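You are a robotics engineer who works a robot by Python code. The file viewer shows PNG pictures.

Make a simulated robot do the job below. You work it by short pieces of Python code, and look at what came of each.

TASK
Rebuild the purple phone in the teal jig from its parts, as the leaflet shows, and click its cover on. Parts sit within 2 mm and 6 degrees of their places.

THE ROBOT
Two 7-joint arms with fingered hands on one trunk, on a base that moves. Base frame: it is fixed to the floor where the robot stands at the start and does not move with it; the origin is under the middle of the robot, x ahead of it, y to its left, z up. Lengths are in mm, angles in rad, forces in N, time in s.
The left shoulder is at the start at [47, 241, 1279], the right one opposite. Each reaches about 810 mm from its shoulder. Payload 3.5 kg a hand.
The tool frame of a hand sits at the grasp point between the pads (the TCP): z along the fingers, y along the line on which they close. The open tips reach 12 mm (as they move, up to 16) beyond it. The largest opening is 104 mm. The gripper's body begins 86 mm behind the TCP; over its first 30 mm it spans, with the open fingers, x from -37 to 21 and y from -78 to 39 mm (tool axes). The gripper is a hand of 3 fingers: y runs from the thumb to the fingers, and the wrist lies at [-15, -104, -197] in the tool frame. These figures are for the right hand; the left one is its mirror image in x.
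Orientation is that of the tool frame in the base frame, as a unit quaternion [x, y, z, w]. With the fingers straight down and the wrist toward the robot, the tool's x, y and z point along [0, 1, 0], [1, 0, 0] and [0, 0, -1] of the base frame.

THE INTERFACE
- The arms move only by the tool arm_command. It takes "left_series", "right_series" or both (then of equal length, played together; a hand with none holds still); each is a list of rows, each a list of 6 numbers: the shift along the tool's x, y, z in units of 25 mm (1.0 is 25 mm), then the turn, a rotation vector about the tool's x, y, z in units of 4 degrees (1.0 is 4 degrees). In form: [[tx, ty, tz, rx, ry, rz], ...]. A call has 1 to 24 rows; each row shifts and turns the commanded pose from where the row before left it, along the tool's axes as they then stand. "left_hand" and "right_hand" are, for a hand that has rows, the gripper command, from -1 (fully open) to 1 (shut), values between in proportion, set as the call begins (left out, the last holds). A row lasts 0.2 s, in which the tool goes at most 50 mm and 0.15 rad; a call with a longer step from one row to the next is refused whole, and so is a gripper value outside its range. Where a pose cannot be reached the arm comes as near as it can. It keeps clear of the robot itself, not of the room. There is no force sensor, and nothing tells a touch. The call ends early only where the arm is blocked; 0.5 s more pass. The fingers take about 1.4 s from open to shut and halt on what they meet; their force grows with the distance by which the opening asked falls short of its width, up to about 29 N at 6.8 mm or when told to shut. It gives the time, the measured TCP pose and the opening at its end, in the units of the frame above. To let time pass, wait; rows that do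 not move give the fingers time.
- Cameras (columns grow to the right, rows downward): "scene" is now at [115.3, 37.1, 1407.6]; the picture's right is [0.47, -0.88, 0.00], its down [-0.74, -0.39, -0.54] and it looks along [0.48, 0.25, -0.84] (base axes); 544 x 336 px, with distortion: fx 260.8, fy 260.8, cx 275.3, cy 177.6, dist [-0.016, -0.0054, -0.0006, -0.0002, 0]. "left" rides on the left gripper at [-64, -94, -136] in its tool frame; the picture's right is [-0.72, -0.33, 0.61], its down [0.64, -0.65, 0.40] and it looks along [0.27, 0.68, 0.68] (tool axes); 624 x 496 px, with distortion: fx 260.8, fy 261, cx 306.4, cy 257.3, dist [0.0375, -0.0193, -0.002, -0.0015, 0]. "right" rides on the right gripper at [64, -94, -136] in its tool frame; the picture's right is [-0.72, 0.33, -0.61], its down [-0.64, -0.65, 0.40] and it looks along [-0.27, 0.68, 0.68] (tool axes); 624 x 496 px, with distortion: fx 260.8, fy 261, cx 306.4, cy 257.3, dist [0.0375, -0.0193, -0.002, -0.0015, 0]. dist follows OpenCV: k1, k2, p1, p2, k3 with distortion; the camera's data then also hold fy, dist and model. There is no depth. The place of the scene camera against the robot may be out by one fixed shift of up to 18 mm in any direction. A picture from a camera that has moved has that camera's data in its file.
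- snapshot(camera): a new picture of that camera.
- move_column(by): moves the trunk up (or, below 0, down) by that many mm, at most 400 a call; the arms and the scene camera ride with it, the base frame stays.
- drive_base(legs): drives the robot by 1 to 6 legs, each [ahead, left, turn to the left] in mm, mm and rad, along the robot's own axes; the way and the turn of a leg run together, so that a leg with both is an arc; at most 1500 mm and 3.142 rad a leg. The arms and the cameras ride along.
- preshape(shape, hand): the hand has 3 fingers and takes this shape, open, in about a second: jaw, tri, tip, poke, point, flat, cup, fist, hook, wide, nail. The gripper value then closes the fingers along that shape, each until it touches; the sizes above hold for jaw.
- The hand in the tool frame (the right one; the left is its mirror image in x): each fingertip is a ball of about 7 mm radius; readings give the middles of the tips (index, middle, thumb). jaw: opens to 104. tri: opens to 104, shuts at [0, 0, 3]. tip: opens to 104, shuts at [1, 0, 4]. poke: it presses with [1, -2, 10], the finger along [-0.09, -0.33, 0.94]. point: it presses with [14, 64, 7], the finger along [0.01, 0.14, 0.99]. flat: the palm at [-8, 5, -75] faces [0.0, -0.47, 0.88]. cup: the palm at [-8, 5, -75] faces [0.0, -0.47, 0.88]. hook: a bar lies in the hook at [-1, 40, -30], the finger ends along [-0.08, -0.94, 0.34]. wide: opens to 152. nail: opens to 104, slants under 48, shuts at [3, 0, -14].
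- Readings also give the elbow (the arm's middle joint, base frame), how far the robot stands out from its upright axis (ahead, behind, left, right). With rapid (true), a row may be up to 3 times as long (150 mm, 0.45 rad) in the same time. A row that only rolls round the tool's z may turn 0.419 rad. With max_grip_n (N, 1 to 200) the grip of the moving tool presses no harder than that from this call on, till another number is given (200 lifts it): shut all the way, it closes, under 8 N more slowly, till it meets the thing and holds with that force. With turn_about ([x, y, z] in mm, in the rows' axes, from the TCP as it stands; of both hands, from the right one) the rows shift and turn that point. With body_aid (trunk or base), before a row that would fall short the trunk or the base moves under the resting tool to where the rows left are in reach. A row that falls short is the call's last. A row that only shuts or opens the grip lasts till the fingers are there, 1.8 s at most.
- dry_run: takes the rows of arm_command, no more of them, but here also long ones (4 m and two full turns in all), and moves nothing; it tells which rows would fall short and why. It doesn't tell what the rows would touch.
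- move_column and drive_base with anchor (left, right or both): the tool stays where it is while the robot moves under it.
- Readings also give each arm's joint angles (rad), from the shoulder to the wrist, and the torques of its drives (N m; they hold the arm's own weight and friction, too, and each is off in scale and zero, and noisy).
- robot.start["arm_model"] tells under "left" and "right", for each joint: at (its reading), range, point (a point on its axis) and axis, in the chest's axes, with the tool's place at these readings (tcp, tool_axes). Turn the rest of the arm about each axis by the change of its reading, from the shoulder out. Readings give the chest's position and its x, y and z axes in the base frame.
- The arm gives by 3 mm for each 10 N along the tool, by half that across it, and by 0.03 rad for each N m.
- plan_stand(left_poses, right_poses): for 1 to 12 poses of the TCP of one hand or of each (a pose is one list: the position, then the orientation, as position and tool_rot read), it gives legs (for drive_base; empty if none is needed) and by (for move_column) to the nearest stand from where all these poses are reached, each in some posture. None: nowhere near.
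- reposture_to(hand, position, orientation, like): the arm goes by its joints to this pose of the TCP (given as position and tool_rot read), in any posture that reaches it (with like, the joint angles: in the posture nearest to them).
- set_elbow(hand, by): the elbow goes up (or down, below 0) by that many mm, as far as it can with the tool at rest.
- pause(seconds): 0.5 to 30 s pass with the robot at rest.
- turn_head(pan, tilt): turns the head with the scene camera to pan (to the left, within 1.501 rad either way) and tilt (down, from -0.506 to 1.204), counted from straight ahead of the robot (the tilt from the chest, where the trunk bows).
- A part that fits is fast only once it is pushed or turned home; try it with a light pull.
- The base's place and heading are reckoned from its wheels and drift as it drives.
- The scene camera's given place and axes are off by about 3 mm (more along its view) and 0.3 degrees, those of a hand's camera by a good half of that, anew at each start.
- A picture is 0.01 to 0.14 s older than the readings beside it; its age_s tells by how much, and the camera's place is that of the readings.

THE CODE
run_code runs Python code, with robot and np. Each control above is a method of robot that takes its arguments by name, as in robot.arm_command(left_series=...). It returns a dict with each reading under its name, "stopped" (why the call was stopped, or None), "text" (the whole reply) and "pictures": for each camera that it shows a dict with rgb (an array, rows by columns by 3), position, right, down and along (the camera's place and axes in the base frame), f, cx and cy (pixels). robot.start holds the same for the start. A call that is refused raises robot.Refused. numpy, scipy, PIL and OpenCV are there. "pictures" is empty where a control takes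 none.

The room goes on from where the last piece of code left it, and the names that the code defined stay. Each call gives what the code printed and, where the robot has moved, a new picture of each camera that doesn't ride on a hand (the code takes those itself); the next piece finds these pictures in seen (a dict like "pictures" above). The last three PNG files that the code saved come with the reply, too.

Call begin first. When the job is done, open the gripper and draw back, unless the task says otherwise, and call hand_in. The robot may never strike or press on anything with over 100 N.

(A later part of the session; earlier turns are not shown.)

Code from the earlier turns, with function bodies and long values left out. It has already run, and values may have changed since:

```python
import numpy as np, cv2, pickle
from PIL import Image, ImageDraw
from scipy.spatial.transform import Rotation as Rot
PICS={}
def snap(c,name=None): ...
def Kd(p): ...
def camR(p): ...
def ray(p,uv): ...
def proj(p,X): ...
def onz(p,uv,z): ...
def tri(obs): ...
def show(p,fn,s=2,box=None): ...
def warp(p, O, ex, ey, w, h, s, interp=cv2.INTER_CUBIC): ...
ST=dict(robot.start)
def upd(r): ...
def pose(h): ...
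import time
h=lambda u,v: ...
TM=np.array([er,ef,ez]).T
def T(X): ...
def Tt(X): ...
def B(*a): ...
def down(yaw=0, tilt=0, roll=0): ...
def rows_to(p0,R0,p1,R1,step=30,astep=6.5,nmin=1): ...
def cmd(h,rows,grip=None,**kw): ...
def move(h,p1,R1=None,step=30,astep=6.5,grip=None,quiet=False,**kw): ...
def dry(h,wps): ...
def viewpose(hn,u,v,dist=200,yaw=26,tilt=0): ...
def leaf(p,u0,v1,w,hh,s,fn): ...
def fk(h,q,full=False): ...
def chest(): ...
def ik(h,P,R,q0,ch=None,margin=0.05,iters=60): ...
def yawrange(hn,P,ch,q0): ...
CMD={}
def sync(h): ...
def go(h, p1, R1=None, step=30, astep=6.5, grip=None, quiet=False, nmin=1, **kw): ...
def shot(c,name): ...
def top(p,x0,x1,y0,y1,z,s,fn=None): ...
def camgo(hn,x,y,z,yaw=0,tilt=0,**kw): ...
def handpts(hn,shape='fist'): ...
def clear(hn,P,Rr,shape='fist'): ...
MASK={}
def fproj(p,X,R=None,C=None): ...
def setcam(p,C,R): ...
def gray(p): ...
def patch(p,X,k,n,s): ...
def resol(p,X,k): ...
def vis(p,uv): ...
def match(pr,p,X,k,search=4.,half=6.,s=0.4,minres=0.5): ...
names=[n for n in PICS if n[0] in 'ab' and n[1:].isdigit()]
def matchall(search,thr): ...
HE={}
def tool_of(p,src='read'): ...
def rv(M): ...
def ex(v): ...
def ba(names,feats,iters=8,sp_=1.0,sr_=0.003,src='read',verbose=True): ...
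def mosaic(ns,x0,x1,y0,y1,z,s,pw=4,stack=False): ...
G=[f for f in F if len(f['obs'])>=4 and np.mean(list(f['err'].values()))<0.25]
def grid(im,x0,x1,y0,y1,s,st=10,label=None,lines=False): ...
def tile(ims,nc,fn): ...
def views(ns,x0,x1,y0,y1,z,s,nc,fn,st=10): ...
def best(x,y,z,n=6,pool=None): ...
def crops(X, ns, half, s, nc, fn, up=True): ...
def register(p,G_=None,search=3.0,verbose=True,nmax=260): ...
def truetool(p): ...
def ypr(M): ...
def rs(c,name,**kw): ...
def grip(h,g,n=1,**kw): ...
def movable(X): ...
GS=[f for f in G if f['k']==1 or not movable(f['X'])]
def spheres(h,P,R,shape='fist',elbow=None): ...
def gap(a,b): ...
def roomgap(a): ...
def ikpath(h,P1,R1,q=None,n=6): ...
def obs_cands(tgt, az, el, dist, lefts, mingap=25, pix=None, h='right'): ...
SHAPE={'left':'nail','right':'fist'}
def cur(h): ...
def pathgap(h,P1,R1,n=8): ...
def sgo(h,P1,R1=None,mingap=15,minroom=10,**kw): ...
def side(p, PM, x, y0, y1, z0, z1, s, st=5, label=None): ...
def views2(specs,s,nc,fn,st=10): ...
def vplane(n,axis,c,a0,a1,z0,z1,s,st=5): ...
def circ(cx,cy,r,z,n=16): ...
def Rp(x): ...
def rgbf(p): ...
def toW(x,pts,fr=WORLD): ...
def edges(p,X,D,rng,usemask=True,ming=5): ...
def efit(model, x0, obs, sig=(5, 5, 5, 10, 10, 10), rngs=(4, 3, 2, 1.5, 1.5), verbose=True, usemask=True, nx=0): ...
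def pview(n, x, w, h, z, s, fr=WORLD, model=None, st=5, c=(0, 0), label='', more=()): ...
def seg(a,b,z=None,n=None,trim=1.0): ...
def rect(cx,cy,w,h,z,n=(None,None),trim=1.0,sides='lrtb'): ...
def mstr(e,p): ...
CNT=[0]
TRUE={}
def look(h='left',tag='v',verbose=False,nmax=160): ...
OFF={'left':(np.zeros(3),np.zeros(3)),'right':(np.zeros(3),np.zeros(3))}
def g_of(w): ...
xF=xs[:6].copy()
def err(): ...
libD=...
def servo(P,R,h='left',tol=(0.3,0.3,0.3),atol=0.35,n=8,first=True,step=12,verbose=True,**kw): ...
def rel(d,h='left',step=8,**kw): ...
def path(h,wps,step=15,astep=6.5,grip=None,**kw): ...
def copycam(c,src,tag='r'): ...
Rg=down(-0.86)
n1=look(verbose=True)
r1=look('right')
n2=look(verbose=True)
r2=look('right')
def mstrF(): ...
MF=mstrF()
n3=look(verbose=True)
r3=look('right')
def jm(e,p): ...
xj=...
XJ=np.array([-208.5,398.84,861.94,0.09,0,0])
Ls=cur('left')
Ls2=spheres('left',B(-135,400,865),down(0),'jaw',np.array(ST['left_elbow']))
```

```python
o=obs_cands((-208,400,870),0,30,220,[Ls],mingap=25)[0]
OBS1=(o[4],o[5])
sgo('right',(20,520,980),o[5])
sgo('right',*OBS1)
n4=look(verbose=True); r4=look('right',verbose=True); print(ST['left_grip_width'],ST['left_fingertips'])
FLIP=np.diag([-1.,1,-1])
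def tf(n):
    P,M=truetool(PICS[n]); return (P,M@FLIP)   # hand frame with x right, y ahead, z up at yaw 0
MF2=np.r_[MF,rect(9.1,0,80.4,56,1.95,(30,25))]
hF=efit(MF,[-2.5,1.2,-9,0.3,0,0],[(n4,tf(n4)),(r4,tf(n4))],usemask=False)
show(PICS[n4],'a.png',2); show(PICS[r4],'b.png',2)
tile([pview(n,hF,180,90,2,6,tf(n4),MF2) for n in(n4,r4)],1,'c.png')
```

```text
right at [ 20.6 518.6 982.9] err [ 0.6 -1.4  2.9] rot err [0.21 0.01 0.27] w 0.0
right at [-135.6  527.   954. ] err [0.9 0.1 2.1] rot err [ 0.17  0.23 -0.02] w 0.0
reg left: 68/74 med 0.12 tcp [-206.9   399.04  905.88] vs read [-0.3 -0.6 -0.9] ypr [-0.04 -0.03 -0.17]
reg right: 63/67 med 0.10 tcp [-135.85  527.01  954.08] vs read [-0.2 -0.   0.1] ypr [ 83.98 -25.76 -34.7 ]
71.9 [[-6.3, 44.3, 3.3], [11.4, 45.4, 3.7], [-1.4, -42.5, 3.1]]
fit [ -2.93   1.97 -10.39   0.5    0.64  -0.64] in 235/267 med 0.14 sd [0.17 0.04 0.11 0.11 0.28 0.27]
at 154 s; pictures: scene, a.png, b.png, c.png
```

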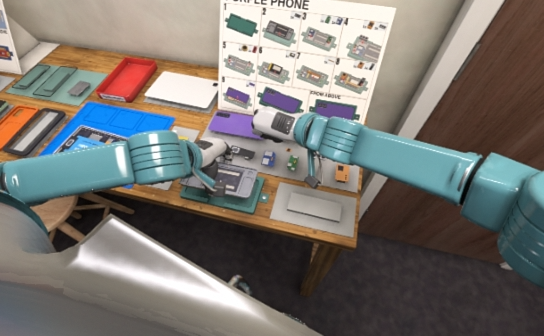

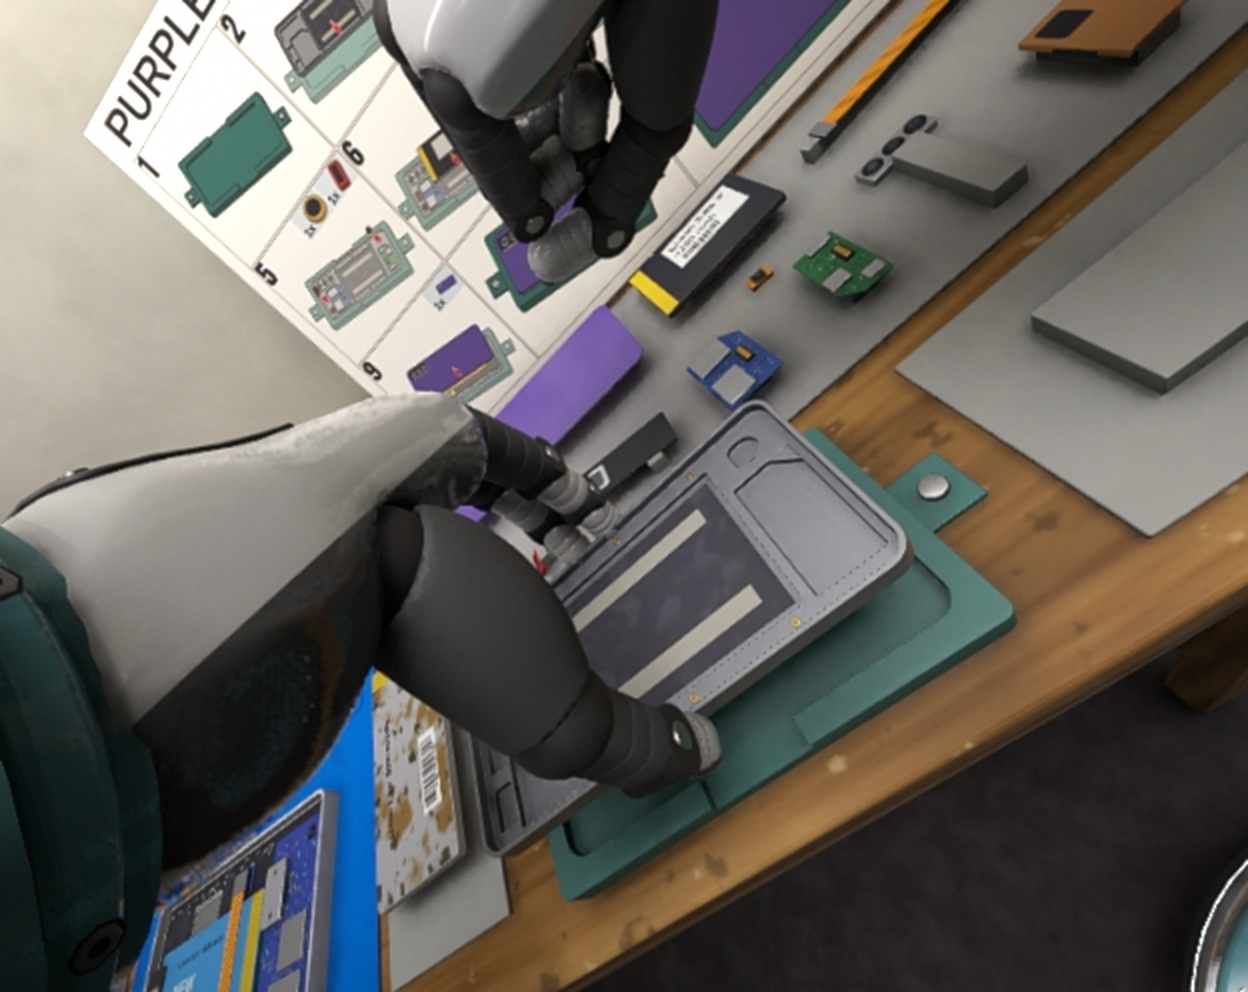

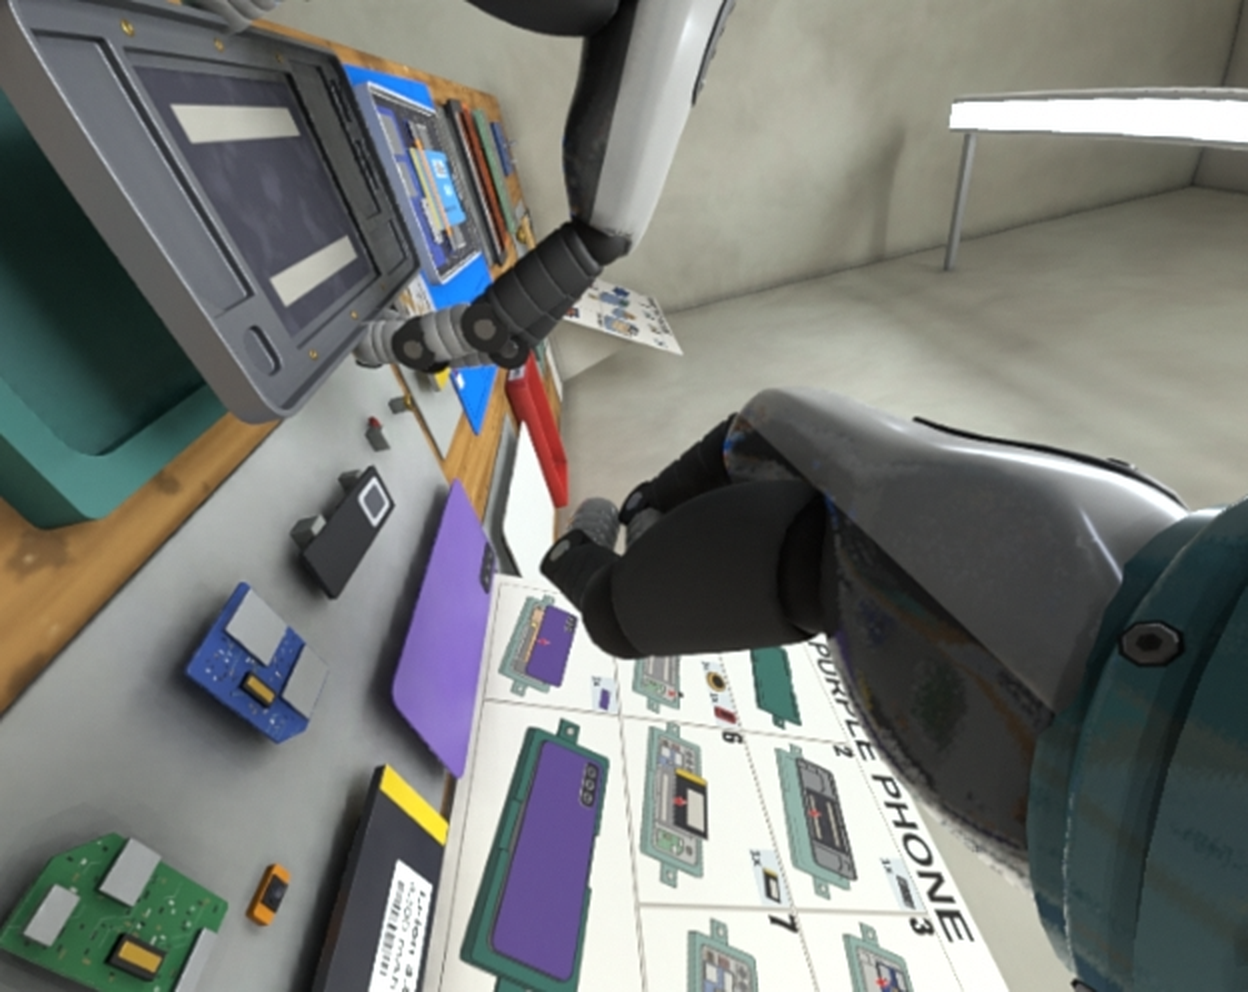

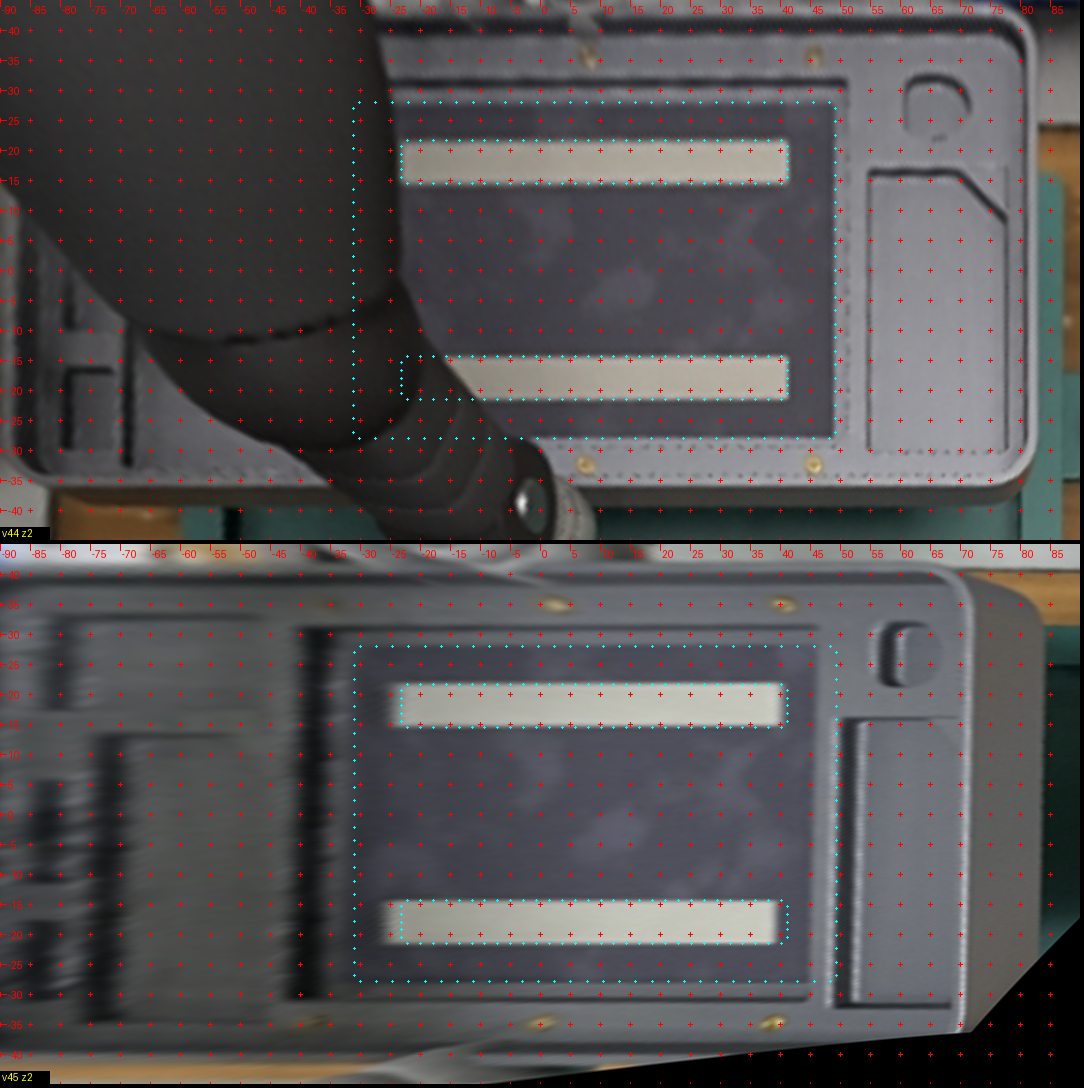

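```python
MF3=np.r_[rect(9.1,18.01,64.34,7.06,2.0,(20,12)),rect(9.1,-18.01,64.34,7.06,2.0,(20,12))]
def mF(e,p): 
    return np.r_[MF3,seg((81.9,-30),(81.9,30),0,25)] if p['cam']=='right' else MF3
hF=efit(mF,[-2.9,1.6,-9.6,0.4,0,0],[(n4,tf(n4)),(r4,tf(n4))],usemask=False,rngs=(3,3,2,2,1.5))
tile([pview(n,hF,180,90,2,6,tf(n4),mF(0,PICS[n])) for n in(n4,r4)],1,'c.png')
for n in(n1,n2,n3): efit(MF3,hF,[(n,tf(n))],usemask=False,sig=[3,3,.01,3,.01,.01])
```

```text
fit [-2.8   2.04 -9.67  0.53 -0.22 -0.7 ] in 188/263 med 0.15 sd [0.11 0.05 0.09 0.13 0.19 0.07]
fit [-2.77 -0.32 -9.67 -0.27 -0.22 -0.7 ] in 108/110 med 0.15 sd [0.11 0.09 0.01 0.21 0.01 0.01]
fit [-2.96  1.54 -9.67  0.19 -0.22 -0.7 ] in 109/110 med 0.15 sd [0.1  0.1  0.01 0.22 0.01 0.01]
fit [-3.03  1.56 -9.67  0.45 -0.22 -0.7 ] in 108/110 med 0.10 sd [0.1  0.1  0.01 0.21 0.01 0.01]
at 154 s; pictures: c.png
```

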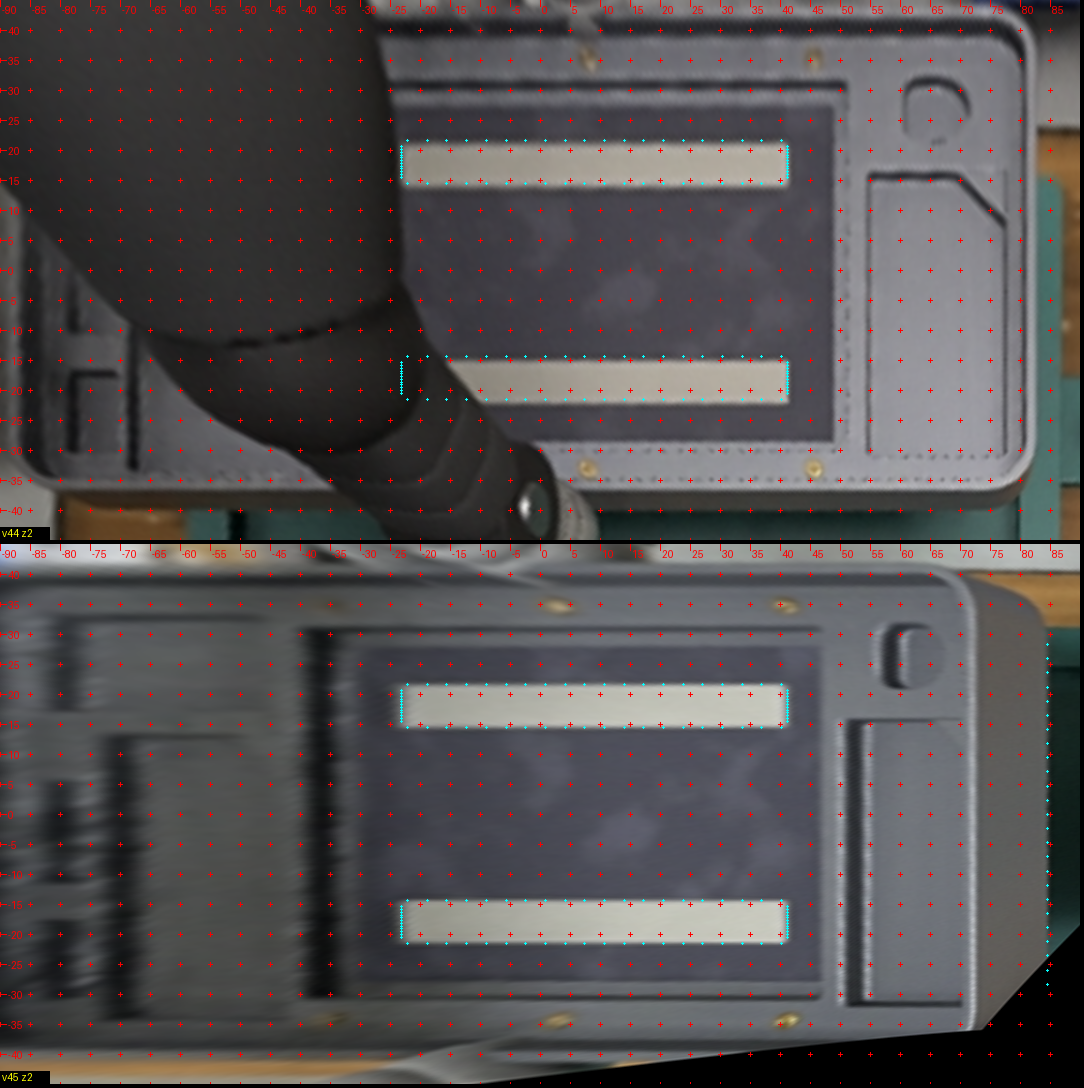

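```python
def toWm(x,m): return np.c_[toW(x,m[:,:3]),m[:,3:]@Rp(x).T@TM.T]
SE=[toWm(xj[:6],jm(xj[6:],None))]
allv=[n for n in names]
def mm(e,p): return np.r_[seg((-e[0]+8,-e[1]),(e[0]-8,-e[1]),0,60),seg((-e[0],-e[1]+4),(-e[0],0),0,15),seg((e[0],-e[1]+4),(e[0],0),0,15)]
xm=efit(mm,[-106,556,852.5,0,0,0,216,88],allv,sig=[3,3,1,1,.2,.2,3,.01],rngs=(5,4,3,2,1.5,1.2))
def mm2(e,p): return np.r_[rect(0,0,e[0],e[1],0,(30,15),trim=3)]
xm2=efit(mm2,[13.5,401.5,852.5,0,0,0,186,98],allv,sig=[3,3,1,1,.2,.2,3,3],rngs=(5,4,3,2,1.5,1.2))
tile([pview('a21',xm,460,200,0,3,model=mm(xm[6:],0),st=20),pview('b7',xm2,220,130,0,4,model=mm2(xm2[6:],0),st=20)],1,'a.png')
```

```text
fit [-108.64  554.32  852.39    0.11    0.03   -0.01  215.88   88.  ] in 1455/1495 med 0.08 sd [0.06 0.02 0.15 0.01 0.11 0.03]
fit [ 13.81 401.24 852.25   0.16  -0.    -0.1  187.55  99.34] in 1030/1091 med 0.10 sd [0.06 0.03 0.09 0.02 0.1  0.06]
at 154 s; pictures: a.png
```

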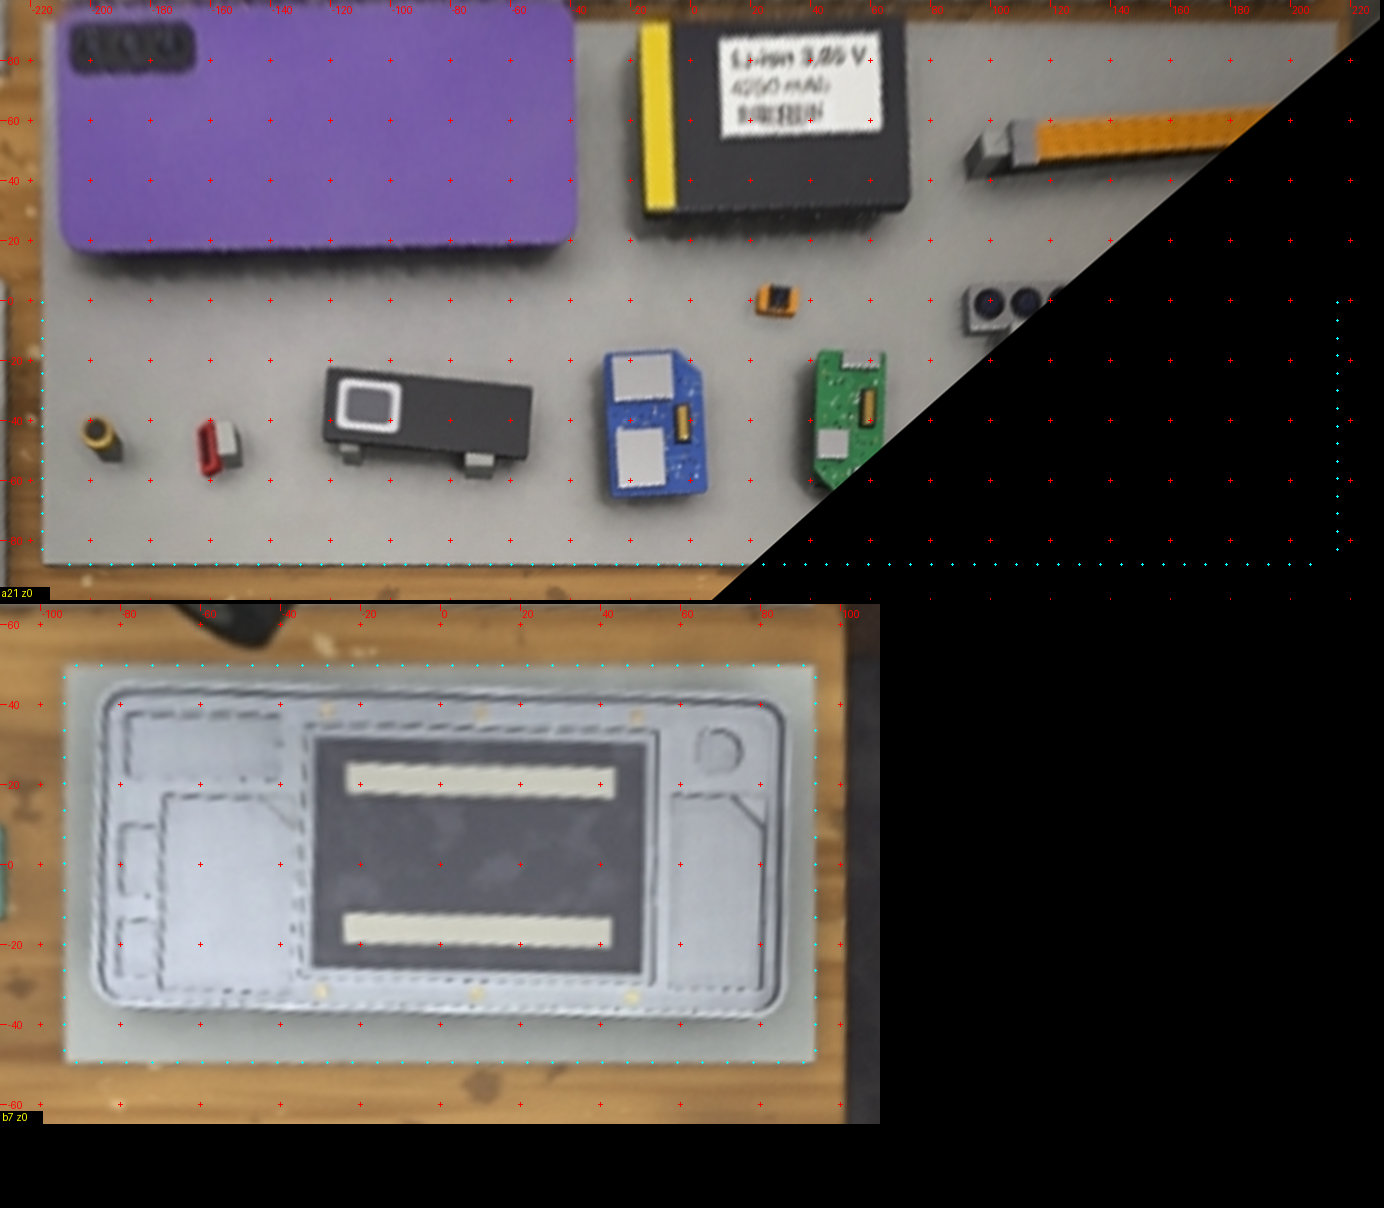

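```python
libE=r'''
TC={}
def register(p,G_=None,search=3.0,verbose=True,nmax=260,init=False):
    G_=G_ or GS; h=p['cam']; P,M=tool_of(p)
    if not init: setcam(p,P+M@HE[h][0],M@HE[h][1])
    XA=np.array([f['X'] for f in G_]); uv=fproj(p,XA); m=p.get('mask',MASK[h])
    ok=[i for i in range(len(G_)) if 6<uv[i,0]<618 and 6<uv[i,1]<490 and m[int(uv[i,1]),int(uv[i,0])]]
    ok.sort(key=lambda i:np.linalg.norm(XA[i]-p['position'])); 
    nt=[i for i in ok if G_[i]['k']==0][:nmax]; nl=[i for i in ok if G_[i]['k']==1]; ok=nt+nl[::max(1,len(nl)//50)]
    for ps,(se,th) in enumerate([(search,0.85),(1.6,0.88),(0,0)]):
        if se:
            X=[];U=[];keep=[]
            for i in ok:
                f=G_[i]; mm=match(PICS[f['ref']],p,f['X'],f['k'],se,minres=0.45)
                if mm and mm[1]>0.75: keep.append(i)
                if mm and mm[1]>th: X.append(f['X']);U.append(mm[0])
            ok=keep
            if len(X)<4: print('register: only',len(X)); p['nreg']=len(X); return p
            X=np.array(X);U=np.array(U)
        C=p['position'].copy(); R=camR(p)
        if ps>0:
            eu,en,eo,ew=edges(p,SEA[:,:3],SEA[:,3:],1.3,True,8); EX=SEA[eo,:3];eu=eu[eo];en=en[eo];ew=ew[eo]
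        else: EX=np.zeros((0,3));eu=en=np.zeros((0,2));ew=np.zeros(0)
        for it in range(10 if ps==0 else 5):
            def fr(d):
                Rc=ex(d[3:])@R; Cc=C+d[:3]; Mt=Rc@HE[h][1].T
                return (fproj(p,X,Rc,Cc)-U),np.r_[(Cc-Mt@HE[h][0]-P)/0.8,rv(Mt@M.T)/0.002],((fproj(p,EX,Rc,Cc)-eu)*en).sum(1)
            r,q,s=fr(np.zeros(6)); e=np.linalg.norm(r,axis=1); cs=max(0.3,(3 if ps==0 else 0.6)*0.65**it); w=1/(1+(e/cs)**2)/0.25
            ws=ew/(1+(s/cs)**2)/0.4
            ds=[fr(1e-5*x) for x in np.eye(6)]
            J=np.stack([np.r_[((a-r)*w[:,None]).ravel(),b-q,(c-s)*ws]/1e-5 for a,b,c in ds],1)
            d=-np.linalg.lstsq(J,np.r_[(r*w[:,None]).ravel(),q,s*ws],rcond=None)[0]
            C=C+d[:3]; R=ex(d[3:])@R
        setcam(p,C,R)
    Pt,Mt=truetool(p); p['nreg']=int((e<0.5).sum()); p['U']=U[e<0.5]
    if verbose: print(f'reg {h}: {p["nreg"]}/{len(X)} med {np.median(e):.2f} edges {(np.abs(s)<0.4).sum()}/{len(s)} tcp',np.round(Tt(Pt),2),'vs read',T(Pt-P),'ypr',np.round(ypr(Mt),2))
    return p
FLIP=np.diag([-1.,1,-1])
def tf(n):
    P,M=truetool(PICS[n]); return (P,M@FLIP)
'''
open('libE.py','w').write(libE); exec(libE)
SEA=np.concatenate([toWm(xj[:6],jm(xj[6:],None)),toWm(xm[:6],mm(xm[6:],0)),toWm(xm2[:6],mm2(xm2[6:],0))])
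def drop(x0,x1,y0,y1):
    global GS
    n=len(GS); GS=[f for f in GS if not(f['k']==0 and f['X'][2]>853.3 and x0<Tt(f['X'])[0]<x1 and y0<Tt(f['X'])[1]<y1)]; return n-len(GS)
GS=list(G); drop(-85,115,345,455); drop(-297,-120,355,443); print(len(GS))
t0=time.time()
for n in(n4,r4): register(PICS[n])
print(time.time()-t0)
hF=efit(mF,[-2.9,1.6,-9.6,0.4,0,0],[(n4,tf(n4)),(r4,tf(n4))],usemask=False,rngs=(3,3,2,2,1.5))
tile([pview(n,hF,180,90,2,6,tf(n4),mF(0,PICS[n])) for n in(n4,r4)],1,'c.png')
ims=[]
for n in(n4,r4):
    p=PICS[n]; im=Image.fromarray(p['rgb']).resize((1248,992),Image.LANCZOS); d=ImageDraw.Draw(im)
    for u,v in fproj(p,SEA[:,:3])*2+.5: d.ellipse([u-1,v-1,u+1,v+1],fill='red')
    for u,v in p['U']*2+.5: d.ellipse([u-2,v-2,u+2,v+2],fill='cyan')
    ims.append(im)
ims[0].save('a.png');ims[1].save('b.png')
```

```text
634
reg left: 127/142 med 0.17 edges 138/153 tcp [-206.89  399.12  905.87] vs read [-0.3 -0.5 -0.9] ypr [-0.04 -0.04 -0.17]
reg right: 84/95 med 0.20 edges 52/112 tcp [-135.9   526.44  954.13] vs read [-0.3 -0.6  0.1] ypr [ 83.91 -25.7  -34.68]
4.61003565788269
fit [-2.81  1.46 -9.6   0.44 -0.13 -0.81] in 260/262 med 0.14 sd [0.12 0.05 0.08 0.12 0.18 0.07]
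at 154 s; pictures: c.png, a.png, b.png
```

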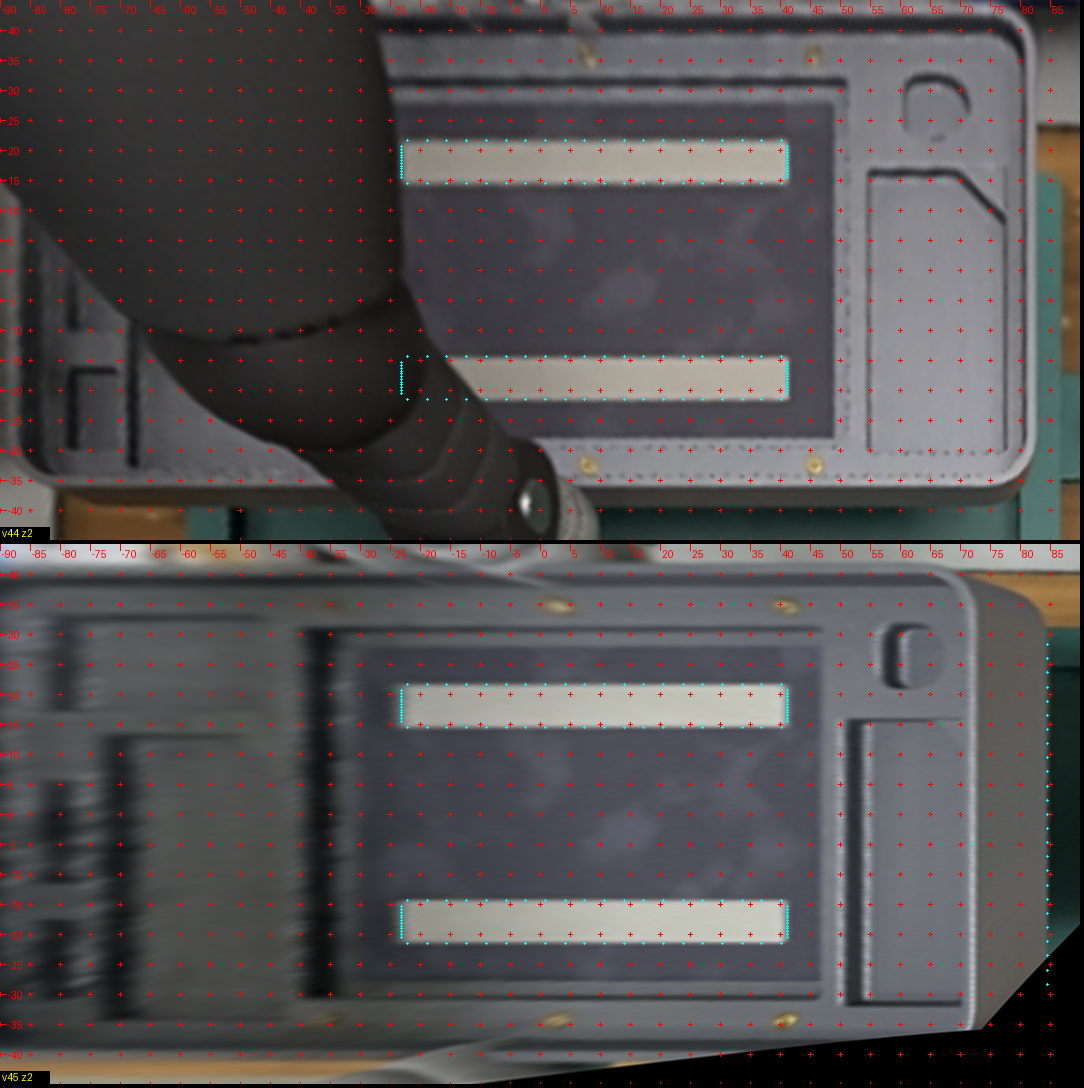

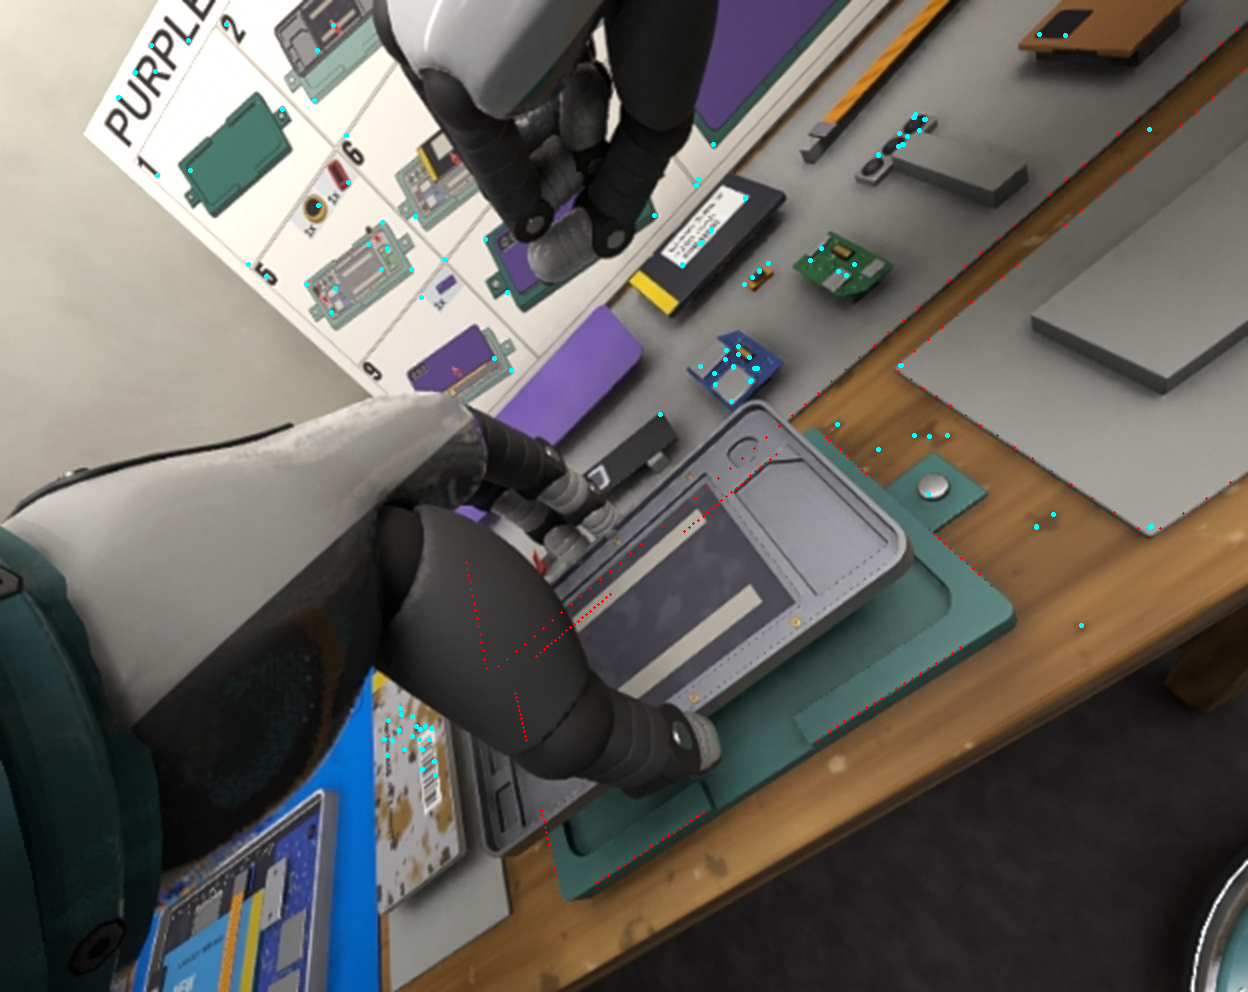

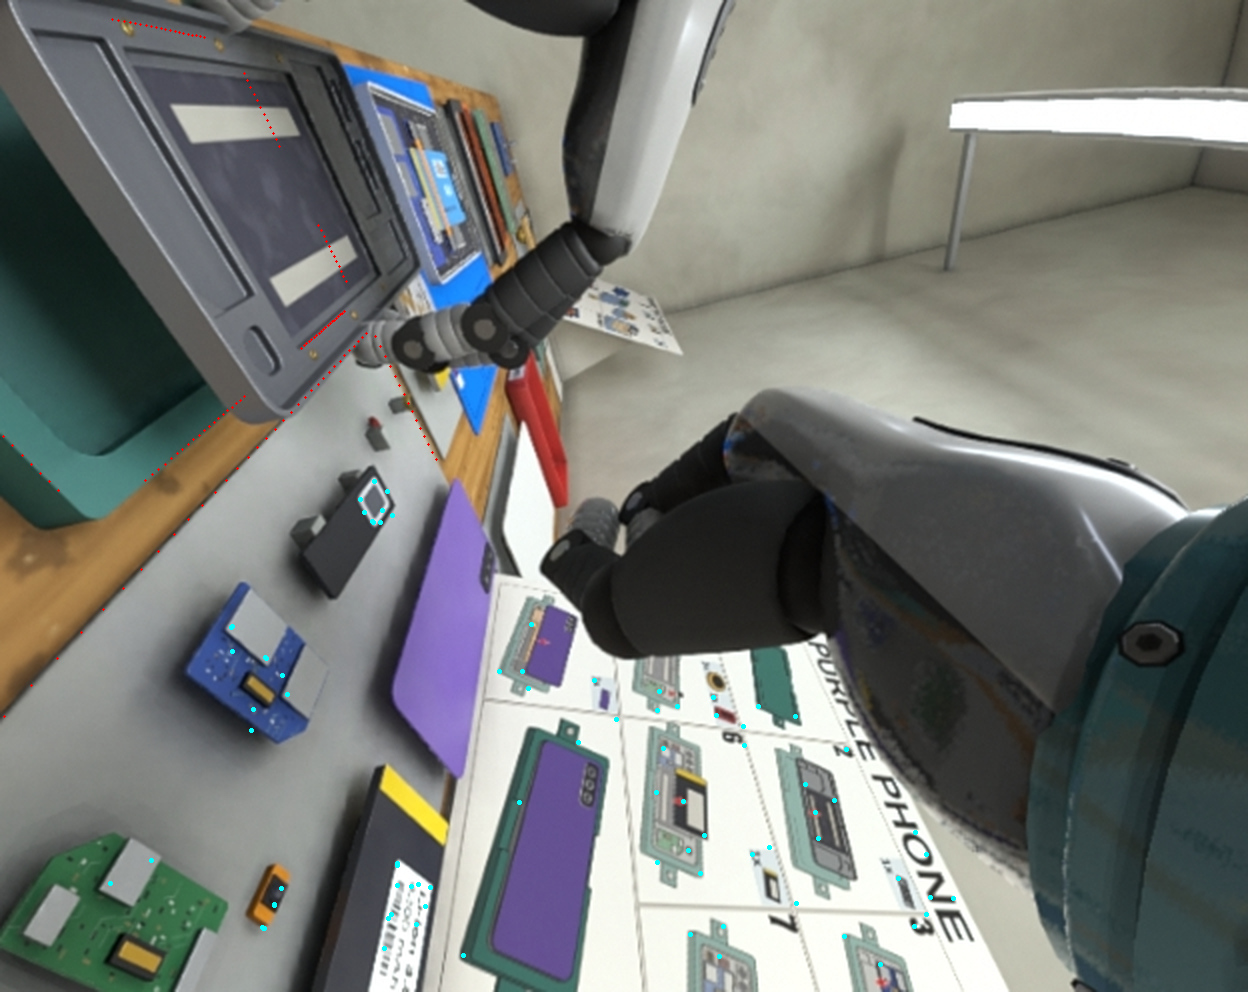

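```python
libF=r'''
def hand_for(xw,xh):
    # hand pose (table position, Rot) that brings a part held at xh to the table pose xw
    Mw=Rp(xw); Mh=Mw@Rp(xh).T; P=np.array(xw[:3])-Mh@np.array(xh[:3])
    return P,Rot.from_matrix(TM@Mh@FLIP)
def xof(M,P):
    yaw=np.degrees(np.arctan2(M[1,0]-M[0,1],M[0,0]+M[1,1])); r=np.degrees(rv(Rot.from_euler('z',-yaw,degrees=True).as_matrix()@M))
    return np.r_[P,yaw+r[2],r[0],r[1]]
def world_of(xh,n):
    P,M=tf(n); return xof(TM.T@M@Rp(xh),Tt(P+M@np.array(xh[:3])))
def held_of(xw,n):
    P,M=tf(n); return xof(M.T@TM@Rp(xw),M.T@(B(xw[:3])-P))
def comp(xa,xb): return xof(Rp(xa)@Rp(xb),np.array(xa[:3])+Rp(xa)@np.array(xb[:3]))
def relto(xa,xb): return xof(Rp(xa).T@Rp(xb),Rp(xa).T@(np.array(xb[:3])-np.array(xa[:3])))
'''
open('libF.py','w').write(libF); exec(libF)
def tgt(z): x=XJ.copy(); x[2]=z; return x
nm=servo(*hand_for(tgt(868),hF),tol=(.6,.6,.6),atol=0.25)
r5=copycam('right',r4)
hF=efit(mF,hF,[(nm,tf(nm)),(r5,tf(nm))],usemask=False,rngs=(2,2,1.5)); print(world_of(hF,nm))
nm=servo(*hand_for(tgt(863.3),hF),tol=(.25,.25,.5),atol=0.2,n=12)
r5=copycam('right',r4)
hF=efit(mF,hF,[(nm,tf(nm)),(r5,tf(nm))],usemask=False,rngs=(2,2,1.5)); print(world_of(hF,nm))
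tile([pview(n,XJ,200,110,0,6) for n in(nm,r5)],1,'c.png')
```

```text
v48 it 2 err [ 0.27 -0.19  0.34] [ 0.14  0.02 -0.16] n 73
fit [-3.34  1.38 -9.72 -0.38  0.73 -0.76] in 220/245 med 0.12 sd [0.11 0.05 0.11 0.11 0.28 0.13]
[-208.76  398.6   868.23   -0.89    0.99    0.07]
v52 it 2 err [-0.12  0.1  -0.39] [ 0.02 -0.15  0.03] n 105
fit [-3.67  1.5  -9.71  0.32 -0.36 -0.65] in 205/246 med 0.13 sd [0.2  0.05 0.12 0.12 0.21 0.13]
[-208.93  399.06  862.92    0.82   -1.06   -0.03]
at 157 s; pictures: scene, c.png
```

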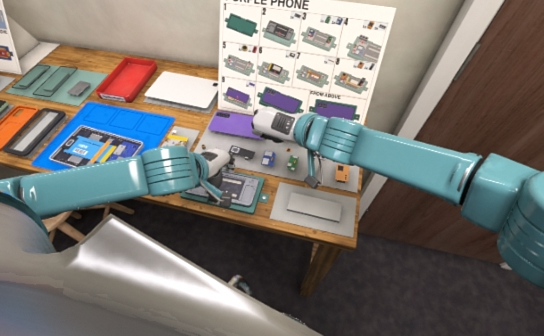

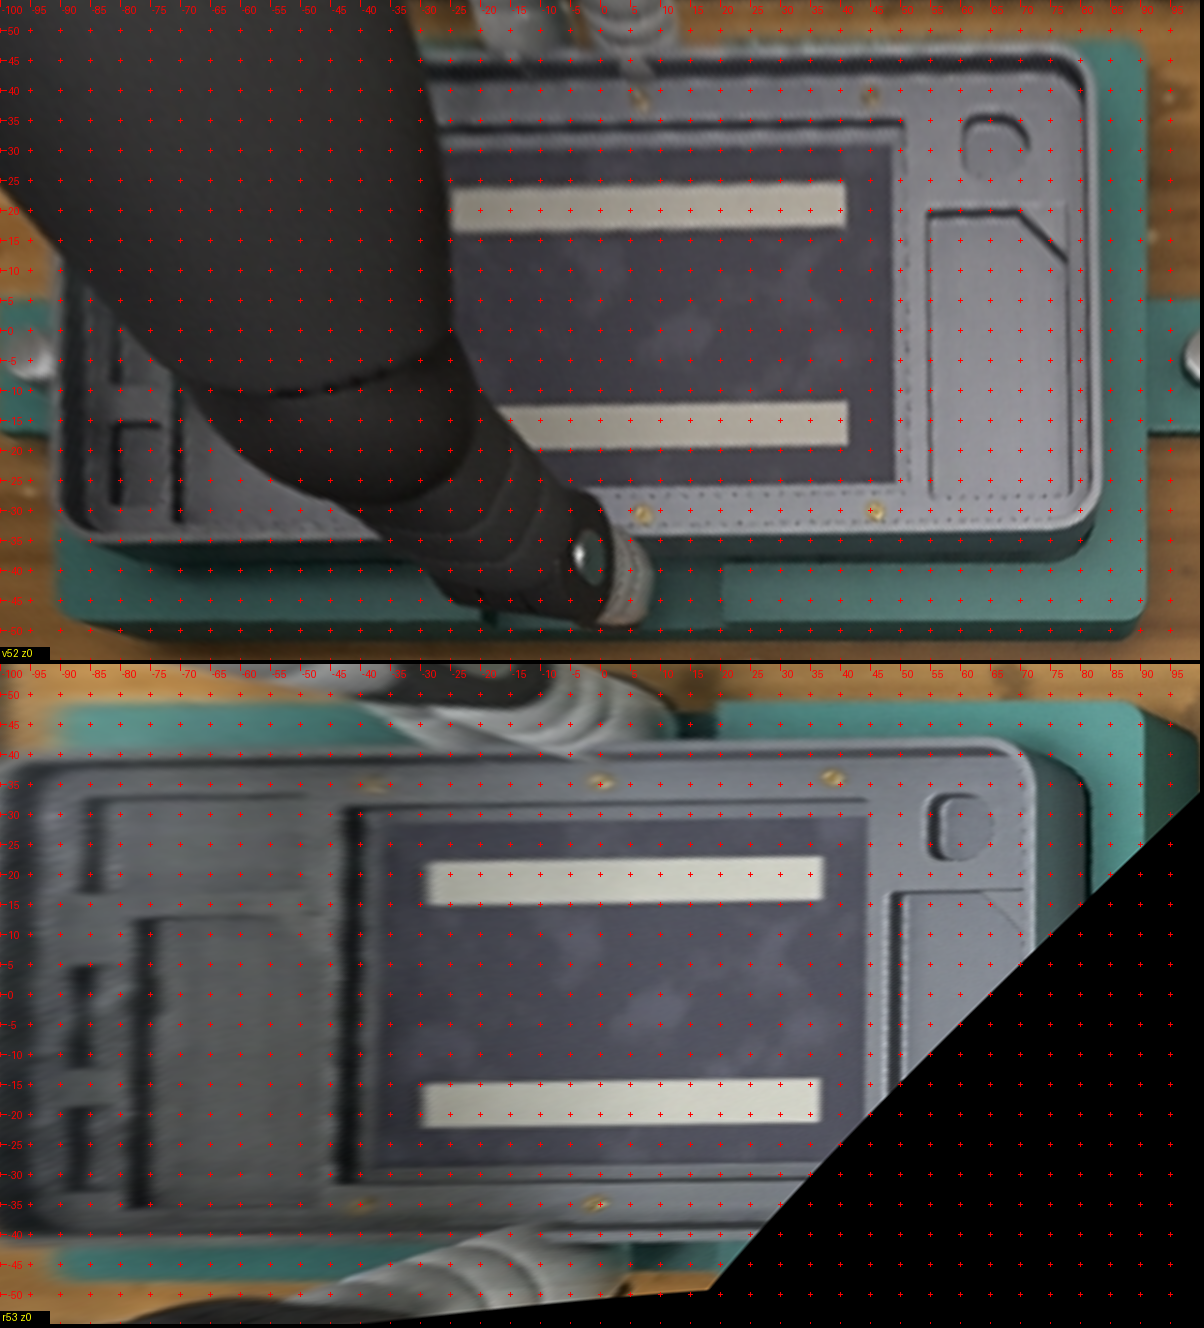

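```python
for nl,nr_ in(('v48','r49'),('v52','r53')):
    register(PICS[nr_])
    x=efit(mF,[-2.9,1.5,-9.6,0.4,0,-.7],[(nl,tf(nl)),(nr_,tf(nl))],usemask=False,rngs=(3,2,2,1.5)); print(world_of(x,nl))
for n in(n3,n4,'v46','v47','v48','v50','v51','v52'): efit(MF3,[-2.81,1.46,-9.6,0.44,-0.13,-0.81],[(n,tf(n))],usemask=False,sig=[3,3,.01,3,.01,.01])
```

```text
reg right: 83/95 med 0.21 edges 79/124 tcp [-135.68  526.24  953.97] vs read [ 0.1 -0.7  0.3] ypr [ 83.93 -25.75 -34.7 ]
fit [-3.32  1.21 -9.59 -0.37 -0.03 -0.65] in 245/246 med 0.08 sd [0.1  0.05 0.09 0.11 0.2  0.1 ]
[-208.75  398.44  868.36   -0.88    0.23    0.19]
reg right: 78/91 med 0.24 edges 82/127 tcp [-135.61  526.21  954.1 ] vs read [ 0.2 -0.7  0.3] ypr [ 83.94 -25.77 -34.66]
fit [-2.78  1.18 -9.3   0.38 -0.4  -0.69] in 244/245 med 0.09 sd [0.1  0.05 0.09 0.11 0.2  0.11]
[-208.04  398.75  863.33    0.88   -1.1    -0.07]
fit [-3.    1.51 -9.6   0.43 -0.13 -0.81] in 109/110 med 0.08 sd [0.1  0.09 0.01 0.2  0.01 0.01]
fit [-2.7   1.33 -9.6   0.5  -0.13 -0.81] in 110/113 med 0.07 sd [0.1  0.09 0.01 0.19 0.01 0.01]
fit [-2.7   1.34 -9.6   0.5  -0.13 -0.81] in 110/111 med 0.06 sd [0.1  0.09 0.01 0.19 0.01 0.01]
fit [-2.71  1.34 -9.6   0.49 -0.13 -0.81] in 110/112 med 0.06 sd [0.1  0.09 0.01 0.19 0.01 0.01]
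fit [-3.25  1.14 -9.6  -0.38 -0.13 -0.81] in 110/111 med 0.07 sd [0.1  0.09 0.01 0.19 0.01 0.01]
fit [-3.3   1.13 -9.6  -0.46 -0.13 -0.81] in 110/111 med 0.07 sd [0.1  0.09 0.01 0.19 0.01 0.01]
fit [-2.82  1.29 -9.6   0.33 -0.13 -0.81] in 110/113 med 0.06 sd [0.1  0.09 0.01 0.19 0.01 0.01]
fit [-2.78  1.31 -9.6   0.36 -0.13 -0.81] in 110/110 med 0.06 sd [0.1  0.09 0.01 0.19 0.01 0.01]
at 157 s; pictures: none, as the robot has not moved
```

```python
libG=r'''
HELD={}
def pmeas(model,both=True,verbose=False,sig=None,rngs=(3,2,1.5,1.5)):
    nl=look(nmax=100); obs=[(nl,tf(nl))]; nr=None
    if both: nr=look('right',tag='r',nmax=100); obs.append((nr,tf(nl)))
    HELD['x']=efit(model,HELD['x'],obs,usemask=False,rngs=rngs,verbose=verbose,sig=sig or ([2,2,2,3,3,3] if both else [2,2,.01,3,.01,.01]))
    HELD['n']=(nl,nr); HELD['w']=world_of(HELD['x'],nl)
    OFF['left']=(Tt(TRUE['left'][0]-CMD['left'][0]),rv(TRUE['left'][1]@CMD['left'][1].as_matrix().T))
    return HELD['w']
def pmove(xw,rot=(1,1,1),gain=1.0,step=6):
    # command the change that takes the held part from where it was last seen to xw
    w=HELD['w']; d=(np.array(xw[:3])-w[:3])*gain
    v=rv(Rp(xw)@Rp(w).T)*np.array(rot)*gain; dR=Rot.from_rotvec(B(v))
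    c=B(w[:3]); Pt=TRUE['left'][0]; Pn=c+B(d)+dR.apply(Pt-c)
    go('left',Tt(CMD['left'][0]+Pn-Pt),dR*CMD['left'][1],quiet=True,step=step)
def pservo(model,xw,tol=(.25,.25,.4),ytol=0.3,ttol=0.6,n=8,both=True,fresh=True,tilt=True,maxerr=4,**kw):
    for i in range(n+1):
        if fresh or i: pmeas(model,both,**kw)
        w=HELD['w']; e=w[:3]-xw[:3]; v=np.degrees(rv(Rp(w)@Rp(xw).T))
        print(HELD['n'],'err',e,'rot',v,'held',HELD['x'])
        bt=tilt and np.abs(v[:2]).max()>ttol
        if ((np.abs(e)<tol).all() and abs(v[2])<ytol and not bt) or i==n: break
        if i and np.abs(e).max()>maxerr: print('large error'); break
        pmove(xw,rot=(bt,bt,abs(v[2])>ytol*0.7),gain=0.9 if np.abs(e).max()<1.5 else 1.0)
    return HELD['w']
'''
open('libG.py','w').write(libG); exec(libG)
HELD['x']=np.array([-2.78,1.18,-9.3,0.38,-0.4,-0.69])
w=pservo(mF,tgt(863.0),ytol=0.2,ttol=0.5)
tile([pview(n,XJ,200,110,0,6) for n in HELD['n']],1,'c.png')
```

```text
('v54', 'r55') err [ 0.46 -0.1   0.35] rot [-1.08 -0.07  0.79] held [-2.78  1.19 -9.32  0.38 -0.38 -0.69]
('v56', 'r57') err [ 0.47 -0.5  -0.15] rot [-0.3   0.01  0.03] held [-2.79  1.15 -9.25  0.37 -0.35 -0.78]
('v58', 'r59') err [-0.66  0.25 -0.26] rot [-0.23  0.13 -0.  ] held [-2.81  1.32 -9.62  0.38 -0.26 -0.65]
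('v60', 'r61') err [0.07 0.6  0.51] rot [-0.24  0.08  0.01] held [-2.76  1.21 -9.43  0.38 -0.31 -0.73]
('v62', 'r63') err [0.22 0.5  0.53] rot [-0.25  0.11  0.01] held [-2.77  1.23 -9.48  0.39 -0.3  -0.69]
('v64', 'r65') err [-0.44 -0.67 -1.09] rot [-0.17 -0.03 -0.02] held [-2.91  1.4  -9.63  0.34 -0.21 -0.8 ]
('v66', 'r67') err [-0.09 -0.29  0.26] rot [-0.24  0.09  0.03] held [-2.77  1.26 -9.55  0.4  -0.3  -0.71]
('v68', 'r69') err [-0.48  0.64 -0.93] rot [-0.21  0.02 -0.03] held [-2.82  1.29 -9.5   0.35 -0.27 -0.77]
('v70', 'r71') err [ 0.19 -0.08  0.43] rot [-0.23  0.16  0.03] held [-2.81  1.27 -9.43  0.38 -0.31 -0.65]
at 161 s; pictures: scene, c.png
```

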